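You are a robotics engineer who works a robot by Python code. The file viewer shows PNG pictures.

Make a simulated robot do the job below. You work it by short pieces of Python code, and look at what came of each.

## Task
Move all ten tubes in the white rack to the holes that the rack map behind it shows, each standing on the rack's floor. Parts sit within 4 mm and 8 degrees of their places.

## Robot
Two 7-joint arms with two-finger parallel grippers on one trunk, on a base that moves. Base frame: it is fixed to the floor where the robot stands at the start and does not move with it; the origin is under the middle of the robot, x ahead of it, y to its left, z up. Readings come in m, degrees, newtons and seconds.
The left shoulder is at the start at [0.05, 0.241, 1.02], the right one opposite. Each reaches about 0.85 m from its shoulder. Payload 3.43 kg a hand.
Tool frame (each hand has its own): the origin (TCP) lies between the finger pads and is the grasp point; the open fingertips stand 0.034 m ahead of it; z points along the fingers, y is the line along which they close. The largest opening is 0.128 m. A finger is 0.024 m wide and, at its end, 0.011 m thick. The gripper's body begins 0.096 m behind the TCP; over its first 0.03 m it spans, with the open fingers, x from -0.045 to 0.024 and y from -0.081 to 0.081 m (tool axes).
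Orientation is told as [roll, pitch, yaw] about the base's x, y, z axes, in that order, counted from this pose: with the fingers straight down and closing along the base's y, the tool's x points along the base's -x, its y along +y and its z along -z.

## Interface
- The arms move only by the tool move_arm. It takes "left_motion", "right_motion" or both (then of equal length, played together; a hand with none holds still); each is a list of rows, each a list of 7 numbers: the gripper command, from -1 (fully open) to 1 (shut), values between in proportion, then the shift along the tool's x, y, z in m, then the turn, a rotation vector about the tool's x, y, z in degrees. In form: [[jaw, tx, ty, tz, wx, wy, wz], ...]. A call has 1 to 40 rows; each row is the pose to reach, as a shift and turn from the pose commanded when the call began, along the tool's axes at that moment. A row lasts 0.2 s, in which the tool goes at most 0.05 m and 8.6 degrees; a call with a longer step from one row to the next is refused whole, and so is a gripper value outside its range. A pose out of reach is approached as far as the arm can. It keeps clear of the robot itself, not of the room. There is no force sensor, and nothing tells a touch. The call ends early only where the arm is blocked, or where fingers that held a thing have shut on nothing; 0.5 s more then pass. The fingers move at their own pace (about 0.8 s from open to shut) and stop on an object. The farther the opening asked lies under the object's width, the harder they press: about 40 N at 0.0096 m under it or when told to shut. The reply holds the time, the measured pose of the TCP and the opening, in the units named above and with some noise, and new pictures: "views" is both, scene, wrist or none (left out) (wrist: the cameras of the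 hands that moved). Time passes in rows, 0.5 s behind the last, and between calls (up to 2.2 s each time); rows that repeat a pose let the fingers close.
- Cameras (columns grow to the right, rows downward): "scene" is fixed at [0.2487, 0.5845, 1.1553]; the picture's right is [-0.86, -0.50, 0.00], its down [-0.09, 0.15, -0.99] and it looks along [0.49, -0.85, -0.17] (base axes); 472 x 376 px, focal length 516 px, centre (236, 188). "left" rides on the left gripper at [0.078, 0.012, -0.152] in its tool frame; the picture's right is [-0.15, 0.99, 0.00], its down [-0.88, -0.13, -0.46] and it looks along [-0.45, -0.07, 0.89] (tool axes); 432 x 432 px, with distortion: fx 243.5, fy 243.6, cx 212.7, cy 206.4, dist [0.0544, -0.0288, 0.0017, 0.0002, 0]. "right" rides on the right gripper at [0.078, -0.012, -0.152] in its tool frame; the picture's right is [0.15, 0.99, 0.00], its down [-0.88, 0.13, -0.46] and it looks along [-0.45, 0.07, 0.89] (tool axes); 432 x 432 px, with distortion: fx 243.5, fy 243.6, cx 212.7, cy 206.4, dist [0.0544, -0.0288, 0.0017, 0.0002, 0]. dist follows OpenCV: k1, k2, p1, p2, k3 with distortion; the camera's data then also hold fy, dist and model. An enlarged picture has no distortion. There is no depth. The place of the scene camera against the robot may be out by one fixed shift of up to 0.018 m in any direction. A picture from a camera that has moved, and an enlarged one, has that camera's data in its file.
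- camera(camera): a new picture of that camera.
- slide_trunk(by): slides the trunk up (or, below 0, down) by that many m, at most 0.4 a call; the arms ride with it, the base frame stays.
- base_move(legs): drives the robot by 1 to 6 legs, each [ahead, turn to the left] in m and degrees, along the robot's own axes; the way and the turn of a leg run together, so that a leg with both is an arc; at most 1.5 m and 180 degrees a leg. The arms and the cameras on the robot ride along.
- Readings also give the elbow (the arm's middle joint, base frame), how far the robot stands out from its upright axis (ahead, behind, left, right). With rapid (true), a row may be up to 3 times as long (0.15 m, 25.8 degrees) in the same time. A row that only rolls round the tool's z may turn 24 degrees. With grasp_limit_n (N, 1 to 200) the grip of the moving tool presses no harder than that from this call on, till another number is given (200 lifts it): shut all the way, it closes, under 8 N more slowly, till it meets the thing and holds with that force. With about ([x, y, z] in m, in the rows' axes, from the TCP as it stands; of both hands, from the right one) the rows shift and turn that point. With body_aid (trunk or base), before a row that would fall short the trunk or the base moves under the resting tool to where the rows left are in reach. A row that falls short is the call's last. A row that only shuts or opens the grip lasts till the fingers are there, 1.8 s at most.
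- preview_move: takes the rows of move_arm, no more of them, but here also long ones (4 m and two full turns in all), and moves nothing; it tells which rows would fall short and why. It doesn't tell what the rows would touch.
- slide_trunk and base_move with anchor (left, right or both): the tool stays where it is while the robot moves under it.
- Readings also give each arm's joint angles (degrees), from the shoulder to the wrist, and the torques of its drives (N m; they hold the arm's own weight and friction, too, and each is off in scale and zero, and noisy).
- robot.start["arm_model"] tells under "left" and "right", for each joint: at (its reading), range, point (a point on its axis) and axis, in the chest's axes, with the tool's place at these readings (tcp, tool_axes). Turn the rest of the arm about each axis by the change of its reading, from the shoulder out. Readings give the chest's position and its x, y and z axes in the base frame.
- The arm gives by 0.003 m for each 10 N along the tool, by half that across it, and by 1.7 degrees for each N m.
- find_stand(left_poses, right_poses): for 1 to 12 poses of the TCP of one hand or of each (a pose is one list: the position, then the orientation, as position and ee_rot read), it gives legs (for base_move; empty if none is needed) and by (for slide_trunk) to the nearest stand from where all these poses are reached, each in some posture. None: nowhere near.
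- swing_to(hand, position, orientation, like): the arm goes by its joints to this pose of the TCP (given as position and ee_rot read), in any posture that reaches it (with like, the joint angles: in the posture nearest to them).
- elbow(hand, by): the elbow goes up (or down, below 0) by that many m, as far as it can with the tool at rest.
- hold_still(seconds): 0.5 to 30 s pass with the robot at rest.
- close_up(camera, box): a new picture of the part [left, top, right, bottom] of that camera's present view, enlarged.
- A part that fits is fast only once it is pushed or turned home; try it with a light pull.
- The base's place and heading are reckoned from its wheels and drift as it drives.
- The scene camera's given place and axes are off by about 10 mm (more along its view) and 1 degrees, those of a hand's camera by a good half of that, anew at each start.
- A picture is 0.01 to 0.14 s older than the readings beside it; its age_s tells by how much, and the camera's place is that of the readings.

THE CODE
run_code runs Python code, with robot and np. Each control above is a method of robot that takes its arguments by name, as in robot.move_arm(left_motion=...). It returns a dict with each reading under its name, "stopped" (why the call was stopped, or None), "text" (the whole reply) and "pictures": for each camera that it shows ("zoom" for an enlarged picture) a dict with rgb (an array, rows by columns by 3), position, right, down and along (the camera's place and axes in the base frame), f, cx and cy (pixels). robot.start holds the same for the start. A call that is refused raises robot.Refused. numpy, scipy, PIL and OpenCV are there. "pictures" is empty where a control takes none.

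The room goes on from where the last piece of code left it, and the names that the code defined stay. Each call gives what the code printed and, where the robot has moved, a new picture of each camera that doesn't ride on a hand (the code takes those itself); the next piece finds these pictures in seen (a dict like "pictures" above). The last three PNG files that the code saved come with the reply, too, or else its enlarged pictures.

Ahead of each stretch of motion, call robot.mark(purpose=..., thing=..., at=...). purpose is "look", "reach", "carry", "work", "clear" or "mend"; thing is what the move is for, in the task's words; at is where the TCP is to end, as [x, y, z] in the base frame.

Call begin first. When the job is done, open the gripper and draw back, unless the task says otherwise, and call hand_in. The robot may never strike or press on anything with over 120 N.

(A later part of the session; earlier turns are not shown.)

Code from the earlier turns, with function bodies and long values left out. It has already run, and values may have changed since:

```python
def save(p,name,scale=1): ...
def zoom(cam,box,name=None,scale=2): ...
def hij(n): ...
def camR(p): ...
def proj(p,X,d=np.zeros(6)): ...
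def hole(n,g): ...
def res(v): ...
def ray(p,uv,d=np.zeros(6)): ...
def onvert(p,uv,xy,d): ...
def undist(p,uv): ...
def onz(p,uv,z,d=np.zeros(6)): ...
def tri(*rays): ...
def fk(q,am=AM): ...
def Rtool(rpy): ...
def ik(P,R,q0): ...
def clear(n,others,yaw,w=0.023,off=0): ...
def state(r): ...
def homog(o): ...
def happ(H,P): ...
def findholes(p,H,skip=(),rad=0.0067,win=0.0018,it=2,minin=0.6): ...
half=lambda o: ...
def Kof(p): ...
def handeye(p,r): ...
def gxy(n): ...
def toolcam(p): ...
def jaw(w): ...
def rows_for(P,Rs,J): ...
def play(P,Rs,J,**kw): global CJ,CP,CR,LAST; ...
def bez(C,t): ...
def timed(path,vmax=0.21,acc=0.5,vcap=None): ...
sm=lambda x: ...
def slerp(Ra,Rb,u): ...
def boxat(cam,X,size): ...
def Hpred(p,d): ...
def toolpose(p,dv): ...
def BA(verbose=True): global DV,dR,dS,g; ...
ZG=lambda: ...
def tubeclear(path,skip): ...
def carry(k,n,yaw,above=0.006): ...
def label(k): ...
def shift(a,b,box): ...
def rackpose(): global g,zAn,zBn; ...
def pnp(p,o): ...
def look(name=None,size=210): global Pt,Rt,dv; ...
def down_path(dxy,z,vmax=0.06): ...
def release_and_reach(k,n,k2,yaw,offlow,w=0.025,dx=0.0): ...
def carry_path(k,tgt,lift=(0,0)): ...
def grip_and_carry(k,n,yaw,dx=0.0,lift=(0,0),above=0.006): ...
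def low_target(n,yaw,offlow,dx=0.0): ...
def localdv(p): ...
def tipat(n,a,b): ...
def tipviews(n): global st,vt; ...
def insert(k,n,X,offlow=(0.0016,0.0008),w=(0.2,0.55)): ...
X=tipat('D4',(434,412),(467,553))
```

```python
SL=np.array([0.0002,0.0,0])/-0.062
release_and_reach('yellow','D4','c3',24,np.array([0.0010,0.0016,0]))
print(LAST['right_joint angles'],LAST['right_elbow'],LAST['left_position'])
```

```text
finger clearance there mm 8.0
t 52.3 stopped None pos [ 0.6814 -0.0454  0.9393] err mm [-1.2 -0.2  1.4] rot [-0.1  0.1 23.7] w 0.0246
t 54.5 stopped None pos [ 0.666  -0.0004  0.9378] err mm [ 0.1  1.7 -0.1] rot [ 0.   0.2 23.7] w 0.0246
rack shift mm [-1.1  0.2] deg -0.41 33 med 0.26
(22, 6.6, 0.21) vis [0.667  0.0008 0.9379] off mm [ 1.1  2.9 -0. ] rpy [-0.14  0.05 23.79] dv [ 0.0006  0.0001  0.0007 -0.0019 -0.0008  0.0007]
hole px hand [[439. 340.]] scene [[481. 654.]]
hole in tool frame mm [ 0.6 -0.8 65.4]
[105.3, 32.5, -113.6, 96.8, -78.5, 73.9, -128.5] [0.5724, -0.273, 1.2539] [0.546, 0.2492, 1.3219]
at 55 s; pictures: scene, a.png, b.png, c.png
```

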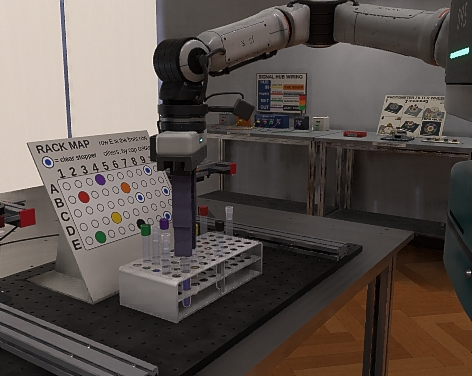

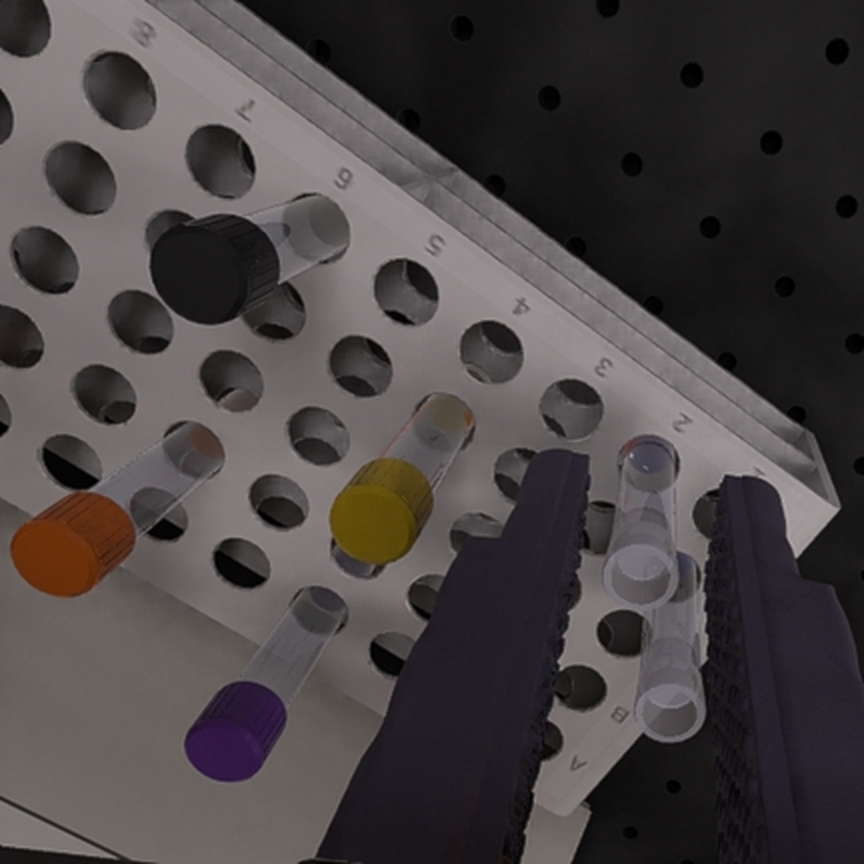

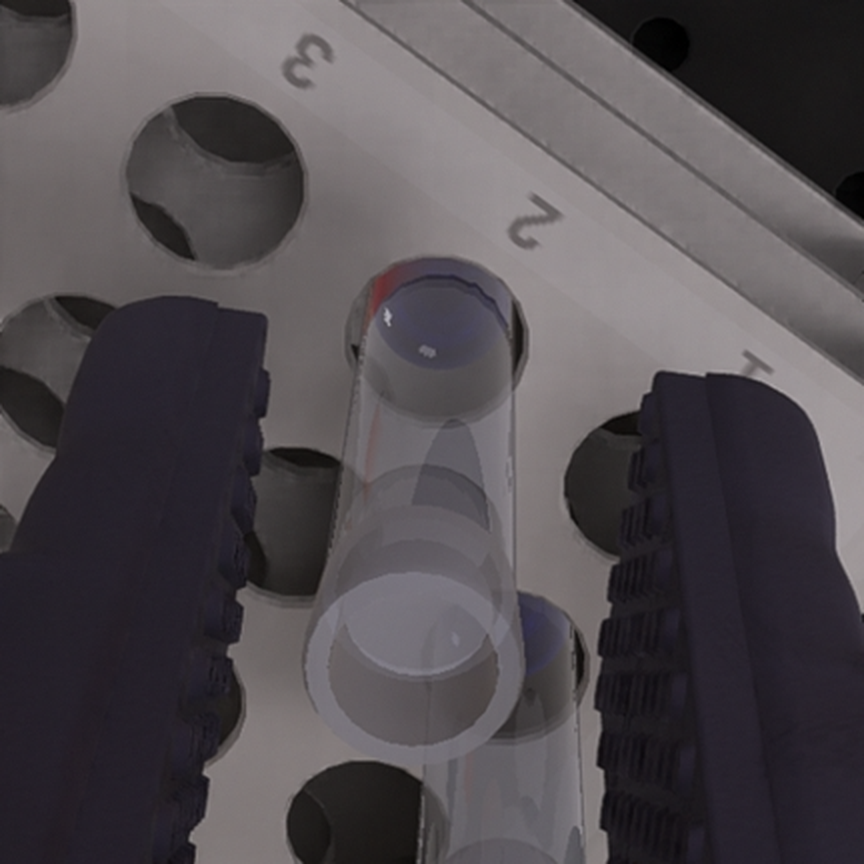

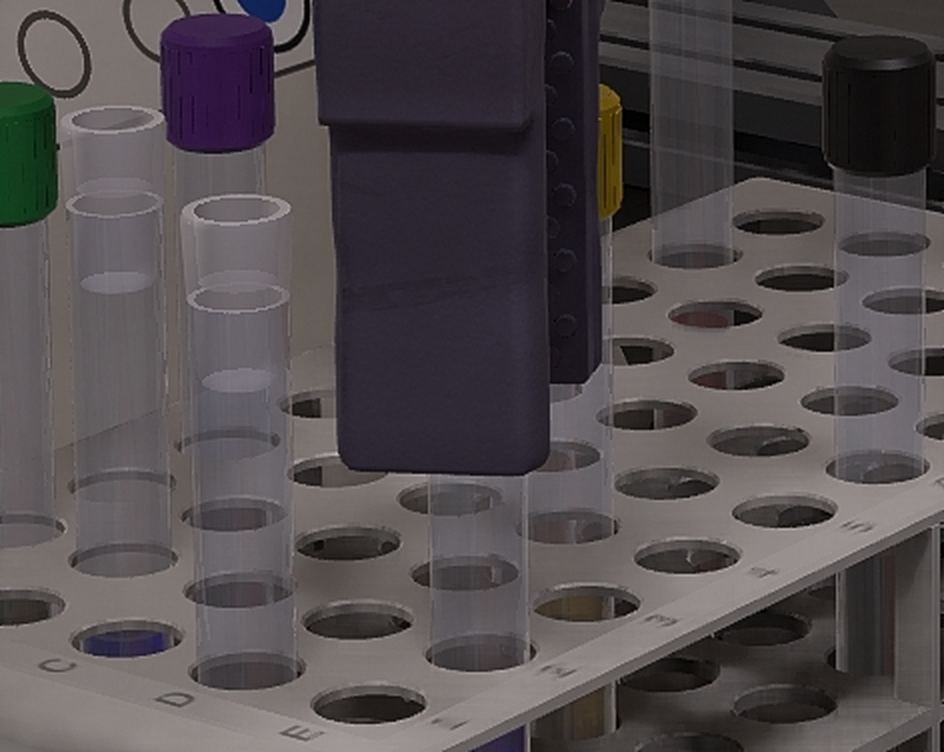

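```python
OFF=np.array([0.0008,-0.0003,0.0020])
grip_and_carry('c3','E9',24,dx=0.0005,lift=(0.0002,-0.0003))
```

```text
finger clearance at target mm 10.5
arc 0.06 0.05 clearance 0.013
t 55.9 stopped None pos [ 0.666  -0.0003  0.9378] err mm [ 0.1  1.8 -0.1] rot [ 0.   0.1 23.7] w 0.0122
t 59.0 stopped None pos [ 0.6538 -0.1465  0.9986] err mm [-1.5  1.   0.1] rot [ 0.   0.2 23.7] w 0.0121
rack shift mm [-1.07 -0.41] deg -0.28 34 med 0.18
(20, 6.65, 0.14) vis [ 0.6559 -0.1454  0.999 ] off mm [0.6 2.1 0.5] rpy [-0.1   0.18 23.83] dv [ 0.0006  0.001   0.0003 -0.0003  0.0012 -0.0004]
hole px hand [[431. 360.]] scene [[477. 622.]]
expected tip px [[457. 400.]] [[473. 557.]]
at 59 s; pictures: scene, a.png, b.png, c.png
```

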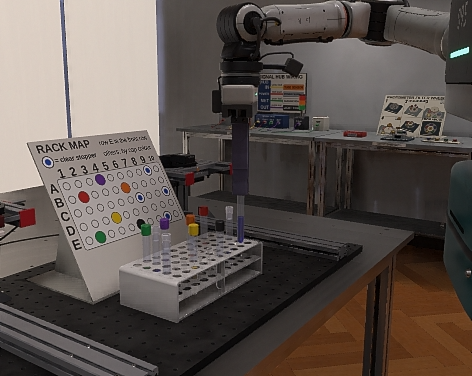

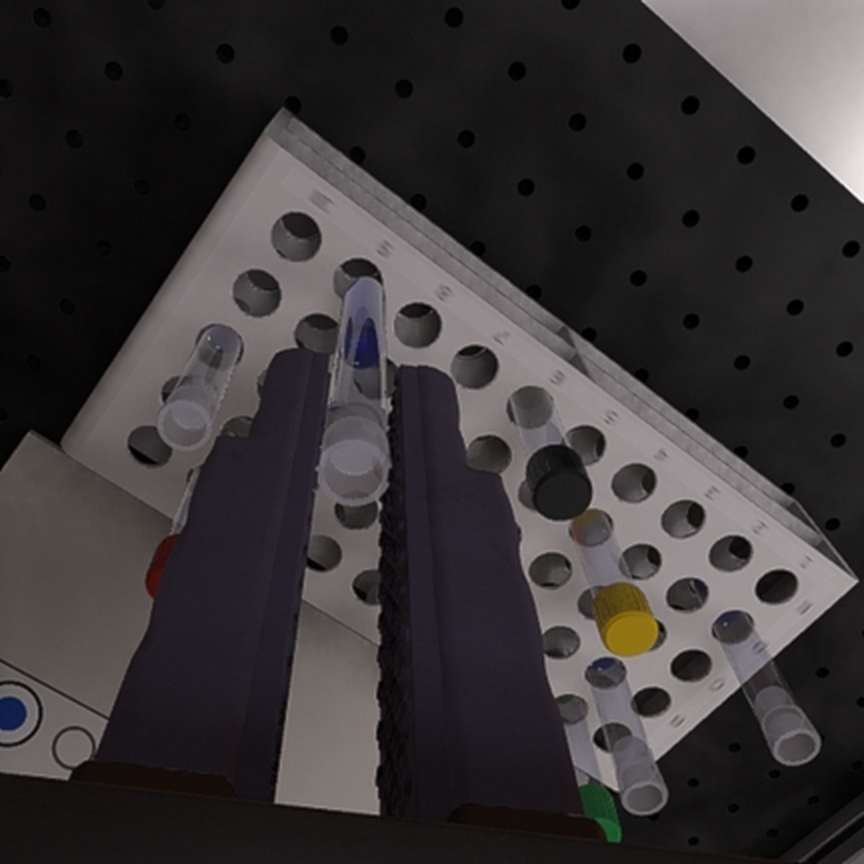

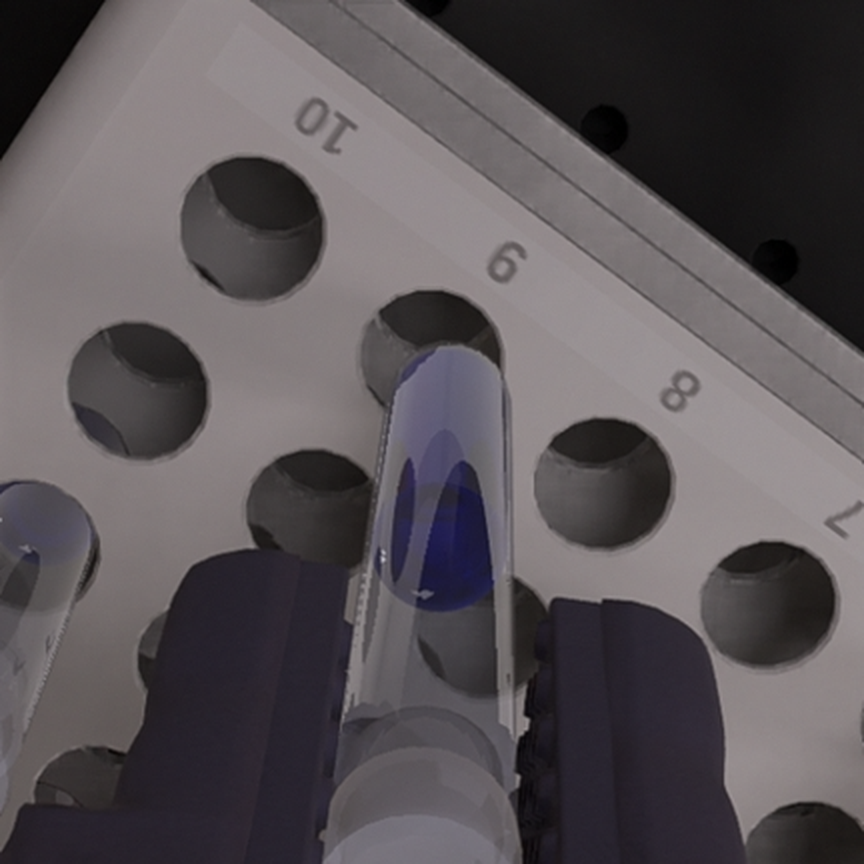

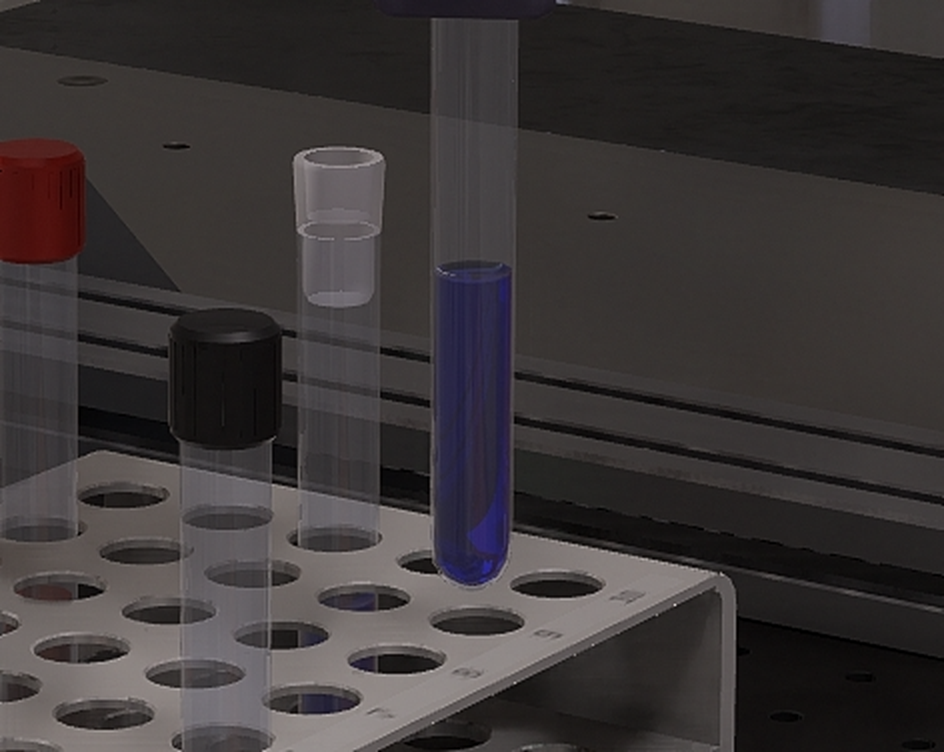

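```python
X=tipat('E9',(448,406),(471,548)); X2=tipat('E9',(440,548),(473,271))
insert('c3','E9',0.7*X+0.3*np.r_[X2[:2],X[2]],offlow=(0.0006,0.0012))
```

```text
local 3 px shift [-0.3 -0.5] rms 0.17
rel hole mm [-0.   2.2 11.7] miss 0.1 tool [ 0.0002 -0.      0.115 ]
local 3 px shift [-0.3 -0.5] rms 0.17
rel hole mm [-0.1  2.4 52.5] miss 0.0 tool [0.0002 0.0001 0.0742]
corrections mm [ 0.  -2.1] [ 0.  -1.8]
t 60.9 stopped None pos [ 0.6553 -0.1489  0.9381] err mm [-0.   0.3  0.8] rot [ 0.   0.2 23.7] w 0.0121
rack shift mm [-1.05 -0.48] deg -0.29 30 med 0.16
(16, 6.65, 0.18) vis [ 0.6566 -0.1479  0.9382] off mm [1.2 1.4 0.9] rpy [-0.16  0.08 23.81] dv [ 0.     -0.0006  0.001  -0.0007 -0.0008 -0.0008]
hole px hand [[444. 348.]] scene [[477. 622.]]
hole in tool frame mm [ 0.9  0.5 65.7]
at 61 s; pictures: scene, b.png, c.png
```

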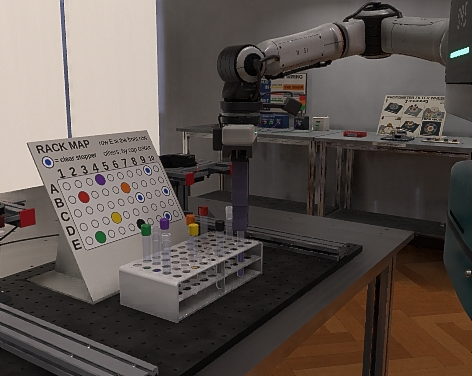

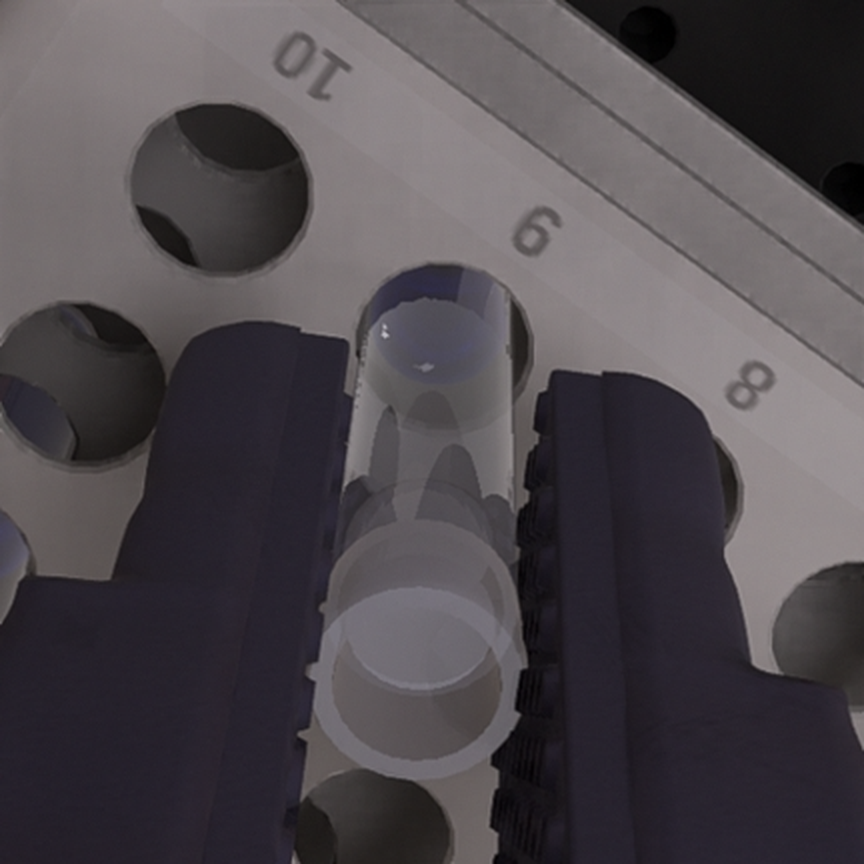

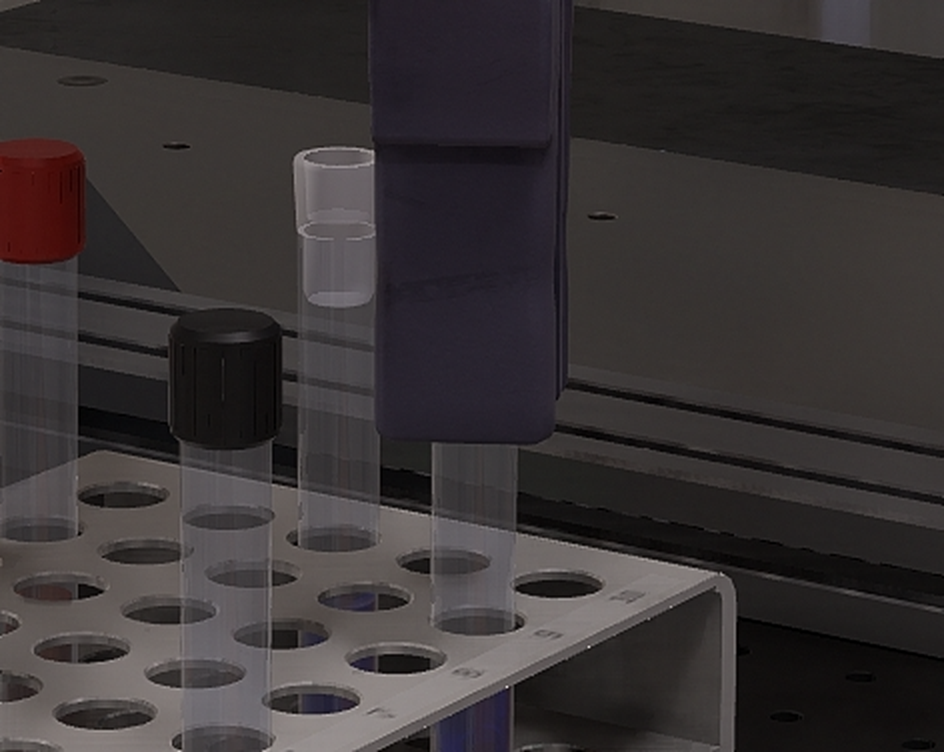

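```python
release_and_reach('c3','E9','green',-4,np.array([0.0012,0.0018,0]),dx=0.0025)
print(LAST['right_joint angles'],LAST['right_elbow'])
```

```text
finger clearance there mm 3.9
t 61.5 stopped None pos [ 0.6553 -0.1489  0.9381] err mm [-0.   0.3  0.8] rot [ 0.   0.2 23.7] w 0.0252
t 64.4 stopped None pos [ 0.743  -0.0107  0.9395] err mm [-3.2 -1.5  1.6] rot [ 0.   0.1 -4. ] w 0.0252
rack shift mm [-1.12 -0.49] deg -0.3 36 med 0.18
(28, 6.65, 0.17) vis [ 0.7457 -0.0082  0.9399] off mm [-0.5  0.9  2. ] rpy [-0.1   0.04 -3.88] dv [ 0.0011 -0.0001  0.0025  0.0013  0.0004 -0.0008]
hole px hand [[431. 343.]] scene [[481. 637.]]
hole in tool frame mm [ 0.8  1.3 67.4]
[103.0, 28.3, -114.0, 77.0, -74.4, 75.6, -116.5] [0.5808, -0.2522, 1.2445]
at 64 s; pictures: scene, a.png, b.png, c.png
```

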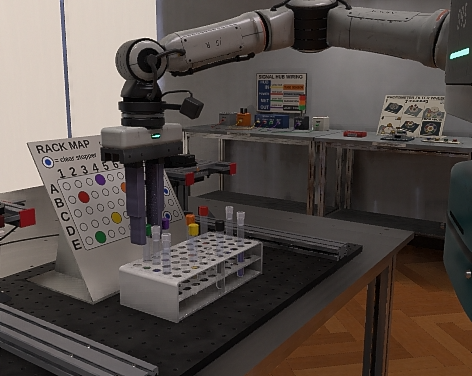

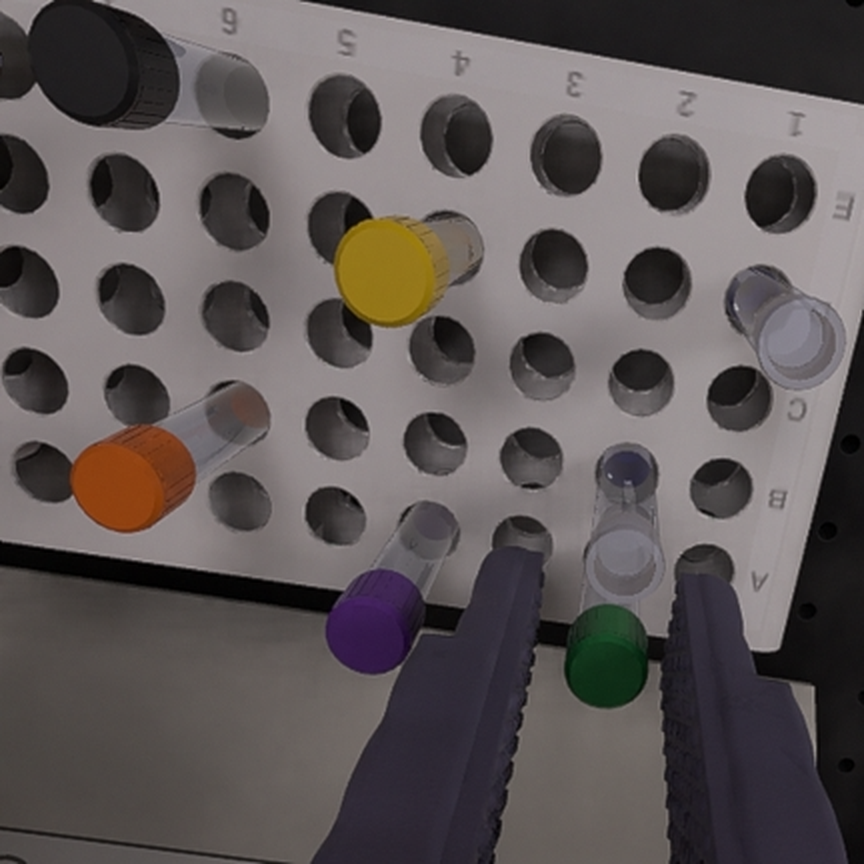

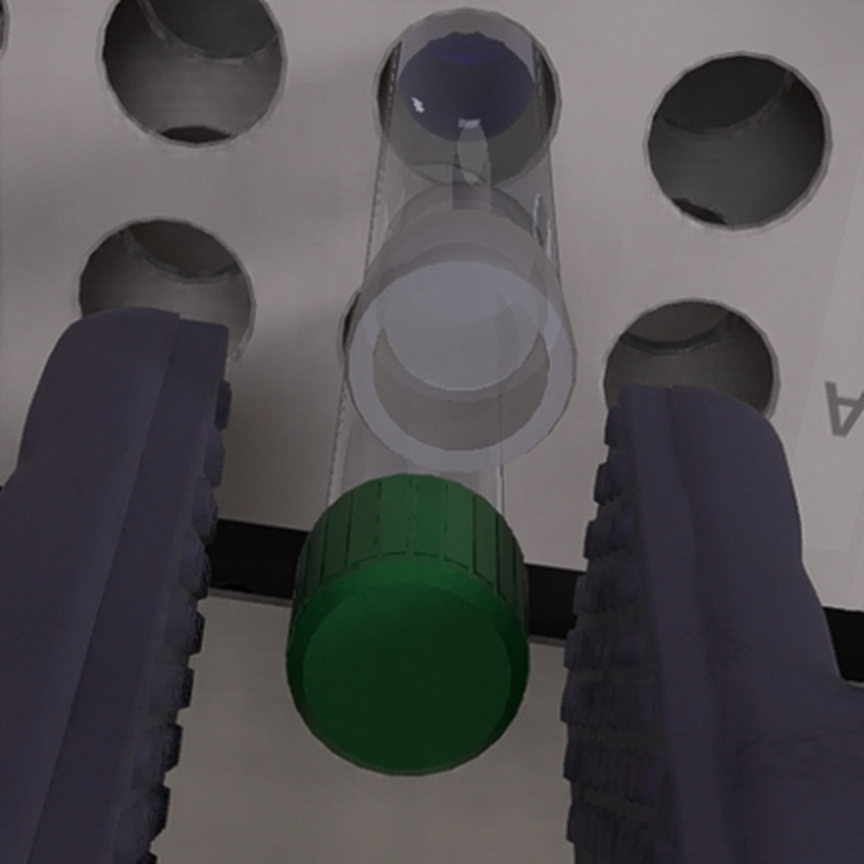

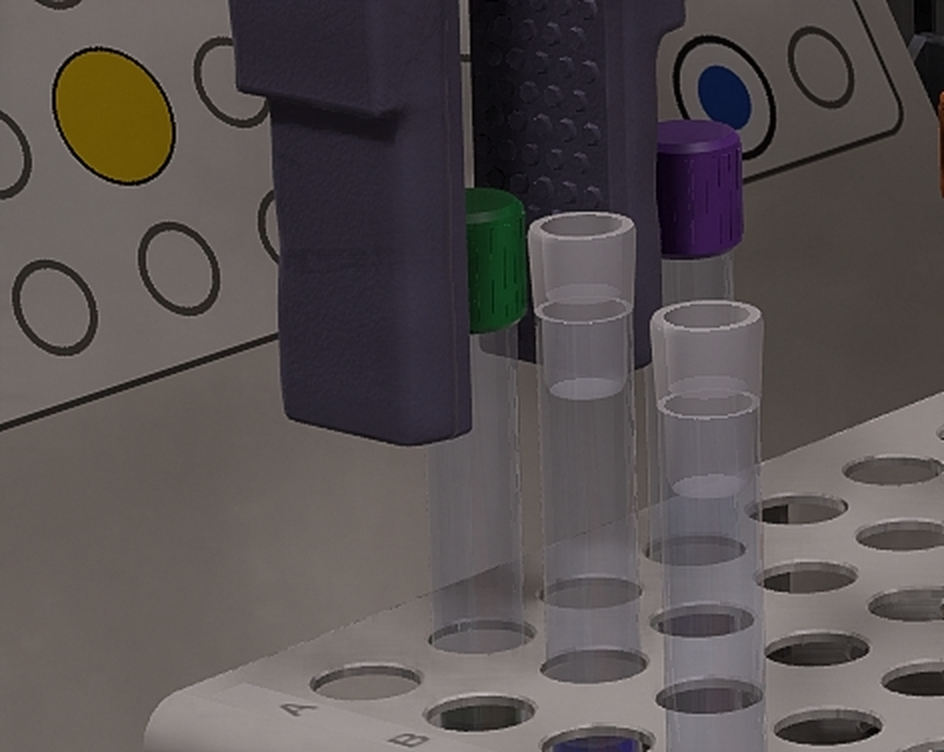

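```python
OFF=np.array([0.0006,0.0015,0.0008]); BOT=0.1232
grip_and_carry('green','E2',22,dx=0.0005,lift=(0.0,0.0003))
BOT=0.122
```

```text
finger clearance at target mm 7.1
arc 0.072 0.03 clearance 0.0078
t 65.5 stopped None pos [ 0.743  -0.0108  0.9394] err mm [-3.2 -1.6  1.5] rot [ 0.   0.1 -4. ] w 0.0139
t 68.4 stopped None pos [ 0.6666 -0.0025  1.0014] err mm [-0.2  0.6  0.5] rot [ 0.1 -0.2 22. ] w 0.0139
rack shift mm [ 0.2  -0.69] deg -0.88 35 med 0.26
(29, 6.62, 0.15) vis [ 0.6688 -0.0011  1.0025] off mm [2.  2.  1.6] rpy [ 0.17 -0.25 22.01] dv [ 0.0003 -0.0006 -0.0002 -0.0025  0.0014 -0.0004]
hole px hand [[437. 381.]] scene [[483. 649.]]
expected tip px [[445. 424.]] [[479. 544.]]
at 68 s; pictures: scene, a.png, b.png, c.png
```

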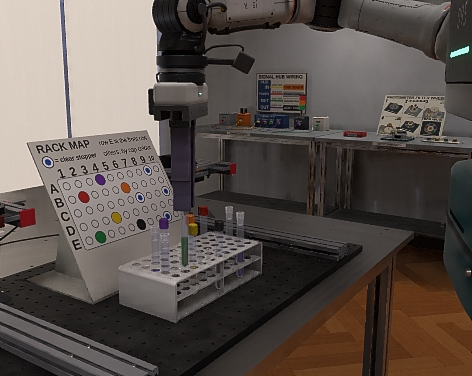

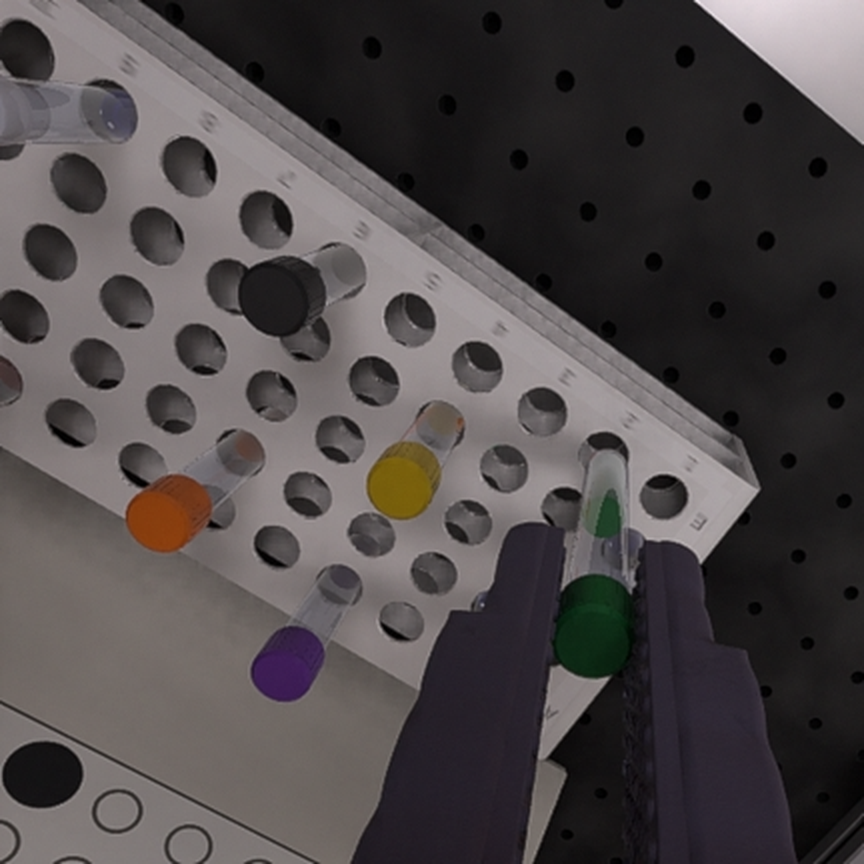

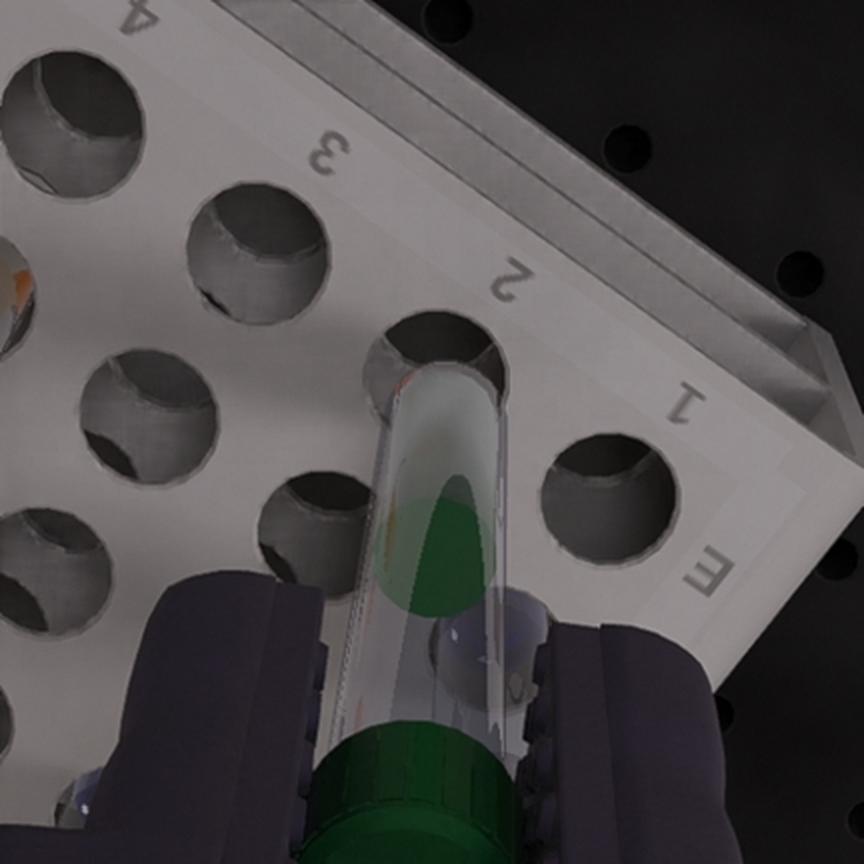

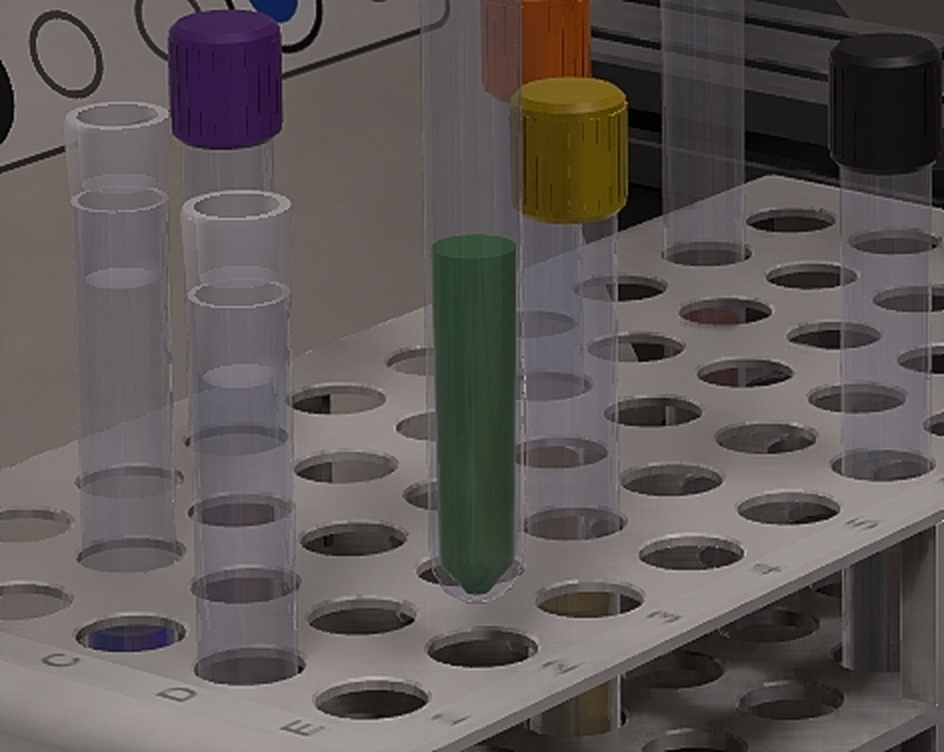

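```python
X=tipat('E2',(446,422),(478,557)); X2=tipat('E2',(436,557),(474,246))
insert('green','E2',0.7*X+0.3*np.r_[X2[:2],X[2]],offlow=(0.0014,0.0020))
```

```text
local 3 px shift [-0.1 -0.5] rms 0.2
rel hole mm [-0.2  1.2 12.5] miss 0.2 tool [0.0002 0.0009 0.1181]
local 3 px shift [-0.1 -0.5] rms 0.2
rel hole mm [-0.1  0.8 52.3] miss 0.1 tool [0.0001 0.0007 0.0783]
corrections mm [ 0.3 -1. ] [ 0.5 -1. ]
t 70.3 stopped None pos [ 0.6656 -0.0026  0.9407] err mm [-1.7  1.6  0.9] rot [ 0.1 -0.2 22. ] w 0.0139
rack shift mm [-0.57 -0.65] deg -0.65 36 med 0.24
(22, 6.59, 0.21) vis [ 0.6682 -0.0017  0.9419] off mm [1.  2.5 2.1] rpy [ 0.08 -0.26 21.88] dv [ 0.001   0.0005  0.0004 -0.0026  0.0004  0.0025]
hole px hand [[424. 325.]] scene [[478. 651.]]
hole in tool frame mm [ 0.6  0.8 69.4]
at 70 s; pictures: scene, b.png, c.png
```

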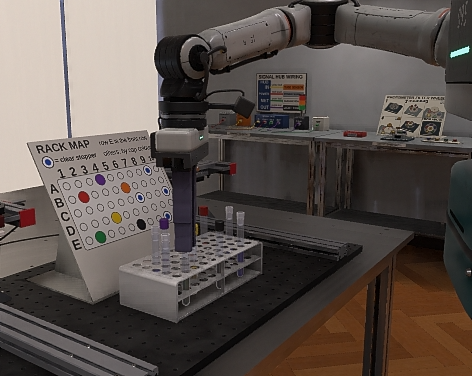

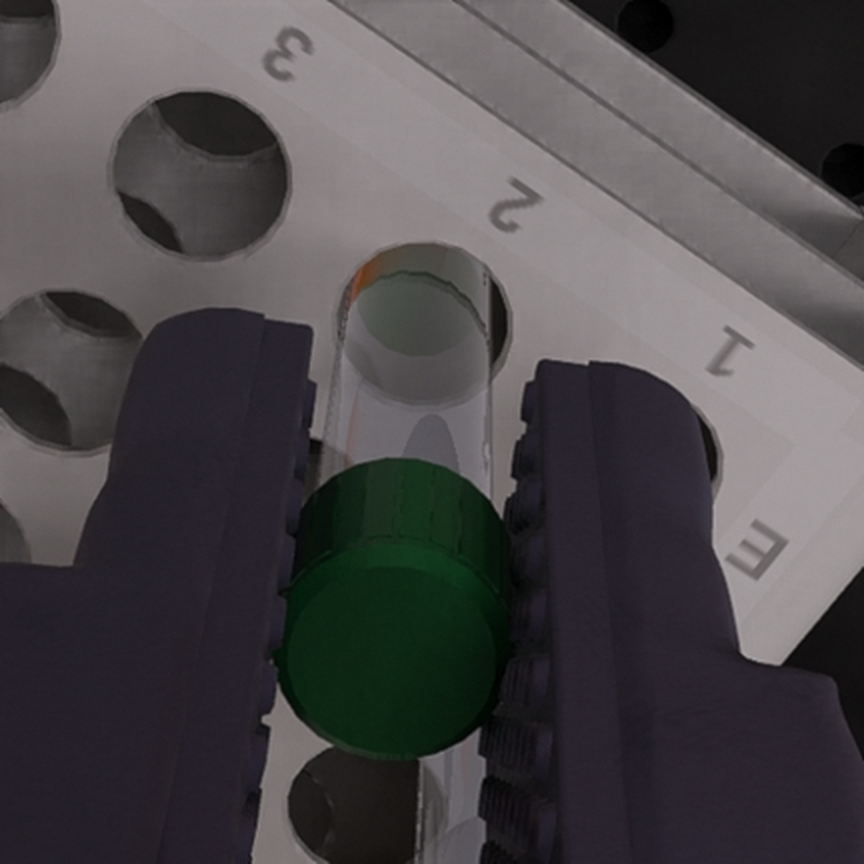

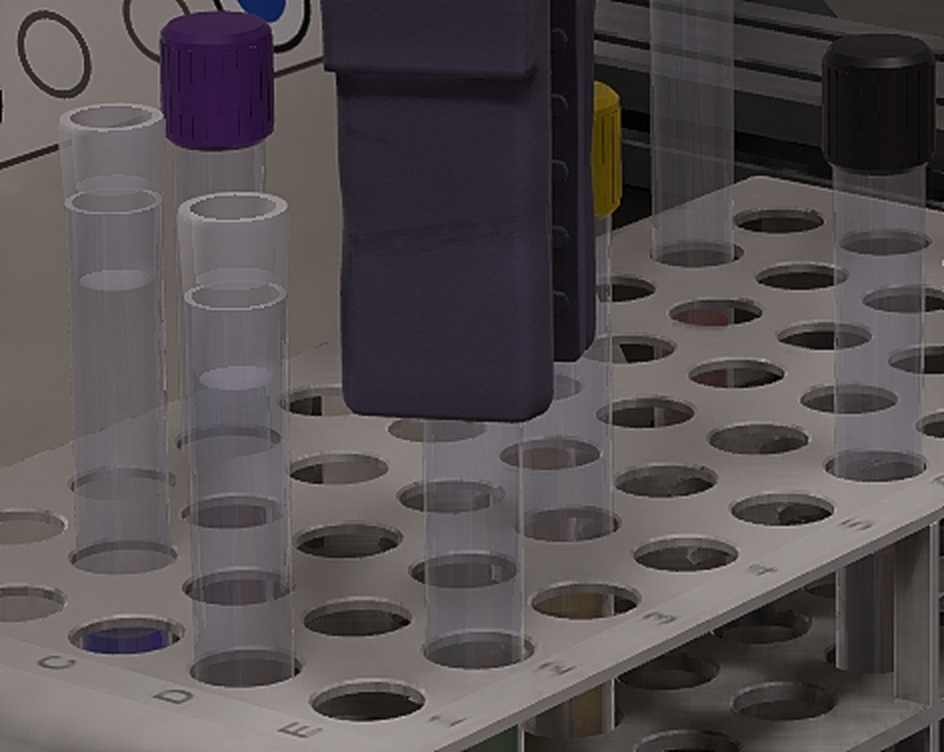

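```python
release_and_reach('green','E2','c1',24,np.array([0.0010,0.0017,0]))
```

```text
finger clearance there mm 10.8
t 71.1 stopped None pos [ 0.6658 -0.0026  0.9407] err mm [-1.5  1.6  0.9] rot [ 0.1 -0.2 22. ] w 0.0246
t 73.5 stopped None pos [ 0.7258 -0.0086  0.9379] err mm [ 0.4 -0.9  0. ] rot [ 0.   0.1 23.9] w 0.0246
rack shift mm [-0.62 -0.52] deg -0.55 34 med 0.25
(23, 6.68, 0.15) vis [ 0.727  -0.0065  0.9387] off mm [1.6 1.2 0.8] rpy [-0.12  0.16 24.  ] dv [ 0.0006 -0.0001  0.0005  0.0005  0.0002  0.0008]
hole px hand [[429. 344.]] scene [[482. 641.]]
hole in tool frame mm [ 0.3  1.3 66.2]
at 73 s; pictures: scene, a.png, b.png, c.png
```

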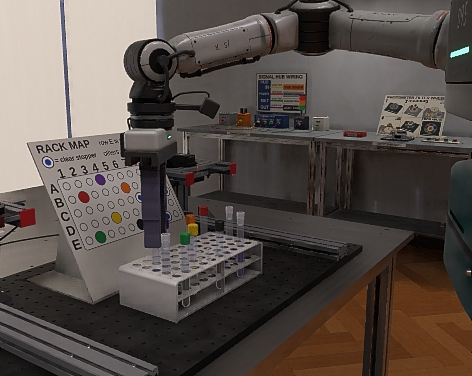

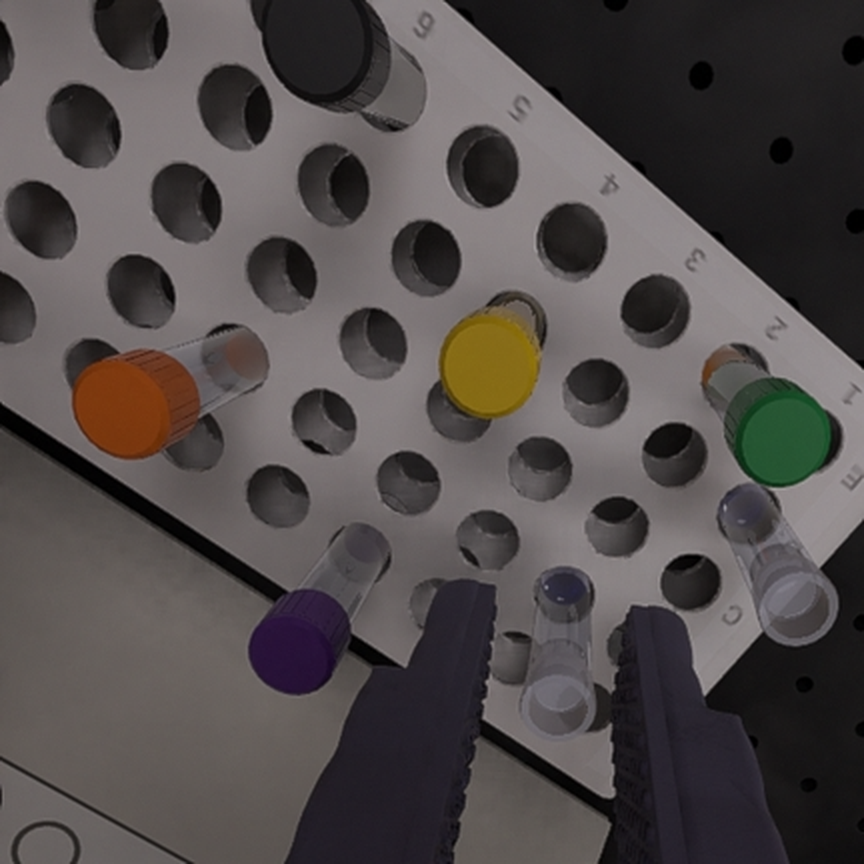

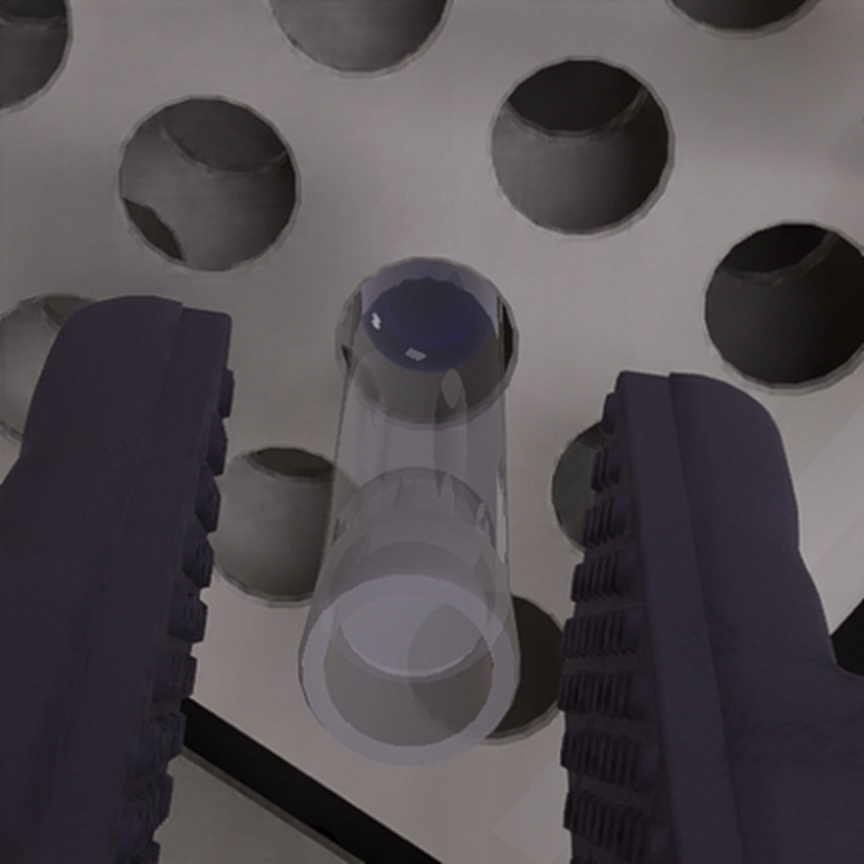

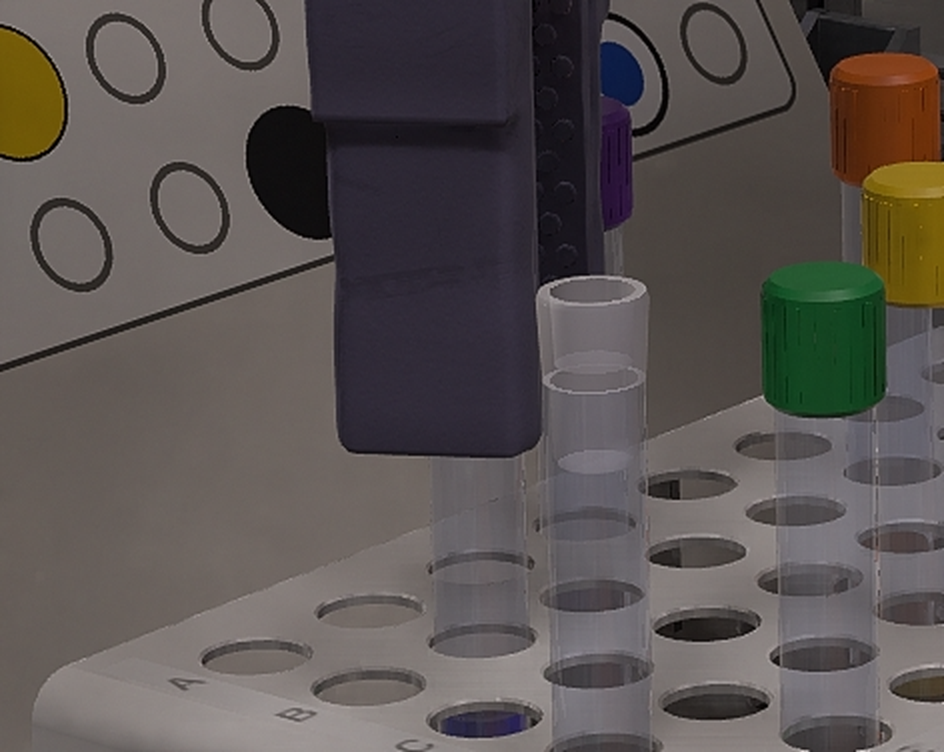

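```python
OFF=np.array([0.0010,0.0008,0.0013])
grip_and_carry('c1','C7',24,dx=0.0002,lift=(-0.0002,0.0003))
```

```text
finger clearance at target mm 7.8
arc 0.064 0.03 clearance 0.0128
t 74.8 stopped None pos [ 0.7258 -0.0087  0.9378] err mm [ 0.4 -1.  -0.1] rot [ 0.   0.1 23.9] w 0.0125
t 77.7 stopped None pos [ 0.6965 -0.1095  1.0001] err mm [-1.1  1.   0.9] rot [-0.1  0.3 24. ] w 0.0123
rack shift mm [-0.52 -0.59] deg -0.63 31 med 0.23
(33, 6.65, 0.12) vis [ 0.6981 -0.1085  1.0006] off mm [0.5 1.9 1.4] rpy [-0.06  0.22 24.  ] dv [ 0.0001  0.0002  0.0002 -0.0006 -0.0004  0.0013]
hole px hand [[446. 372.]] scene [[474. 625.]]
expected tip px [[457. 404.]] [[476. 544.]]
at 78 s; pictures: scene, a.png, b.png, c.png
```

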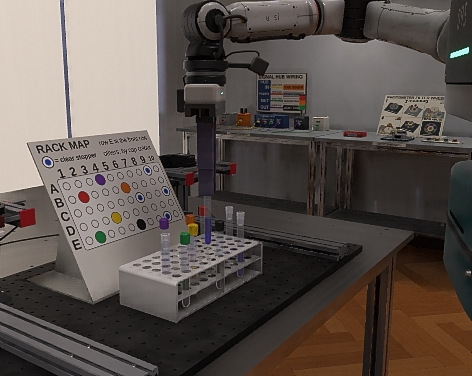

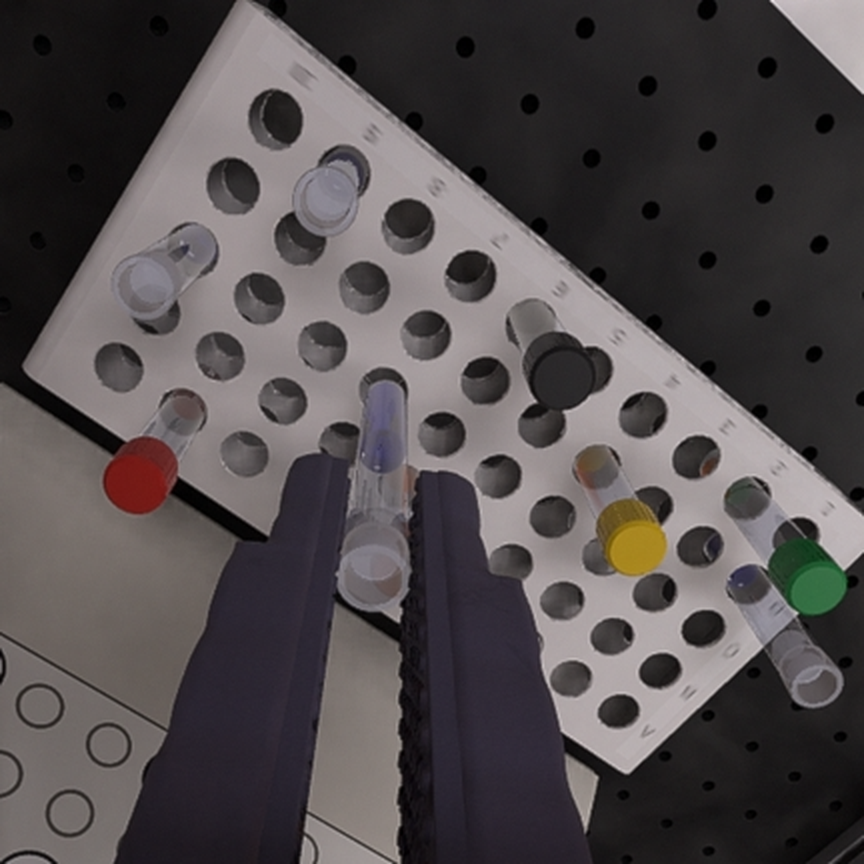

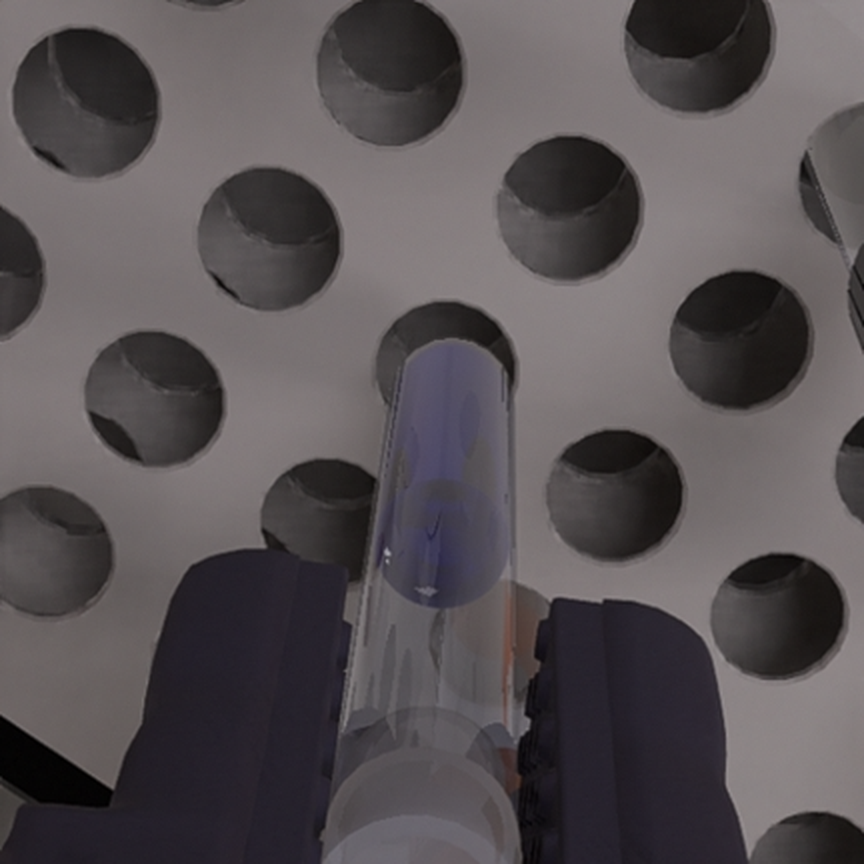

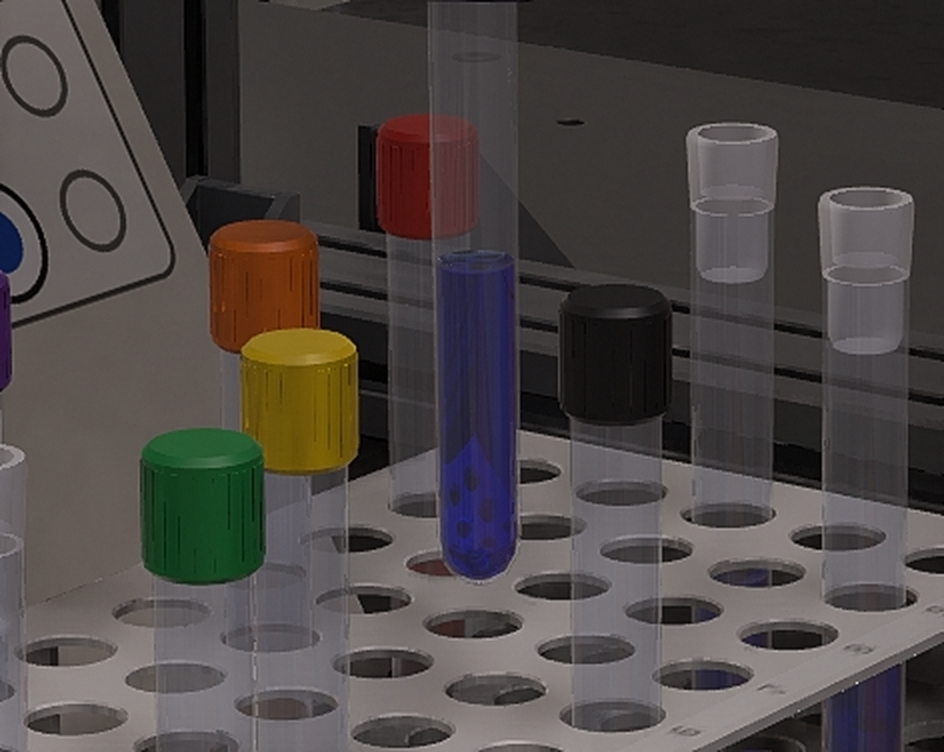

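```python
X=tipat('C7',(452,399),(479,541)); X2=tipat('C7',(443,544),(476,261))
insert('c1','C7',0.7*X+0.3*np.r_[X2[:2],X[2]],offlow=(0.0008,0.0014))
```

```text
local 5 px shift [-0.3 -0.6] rms 0.18
rel hole mm [-1.1  0.4 12.6] miss 0.0 tool [0.0006 0.0003 0.1158]
local 5 px shift [-0.3 -0.6] rms 0.18
rel hole mm [-0.8  0.5 53.3] miss 0.2 tool [0.0004 0.0003 0.0751]
corrections mm [ 0.9 -0.3] [ 0.8 -0.1]
t 79.6 stopped None pos [ 0.6981 -0.112   0.9378] err mm [-0.4 -1.4 -0. ] rot [-0.2  0.1 23.9] w 0.0123
rack shift mm [-0.43 -2.78] deg -0.58 31 med 0.3
(31, 6.65, 0.2) vis [ 0.6999 -0.1106  0.9382] off mm [ 1.5 -0.   0.4] rpy [-0.14  0.13 24.02] dv [-0.0001  0.0004 -0.0005 -0.0002 -0.0009 -0.0021]
hole px hand [[454. 339.]] scene [[482. 620.]]
hole in tool frame mm [ 1.6  0.2 65.7]
at 80 s; pictures: scene, b.png, c.png
```

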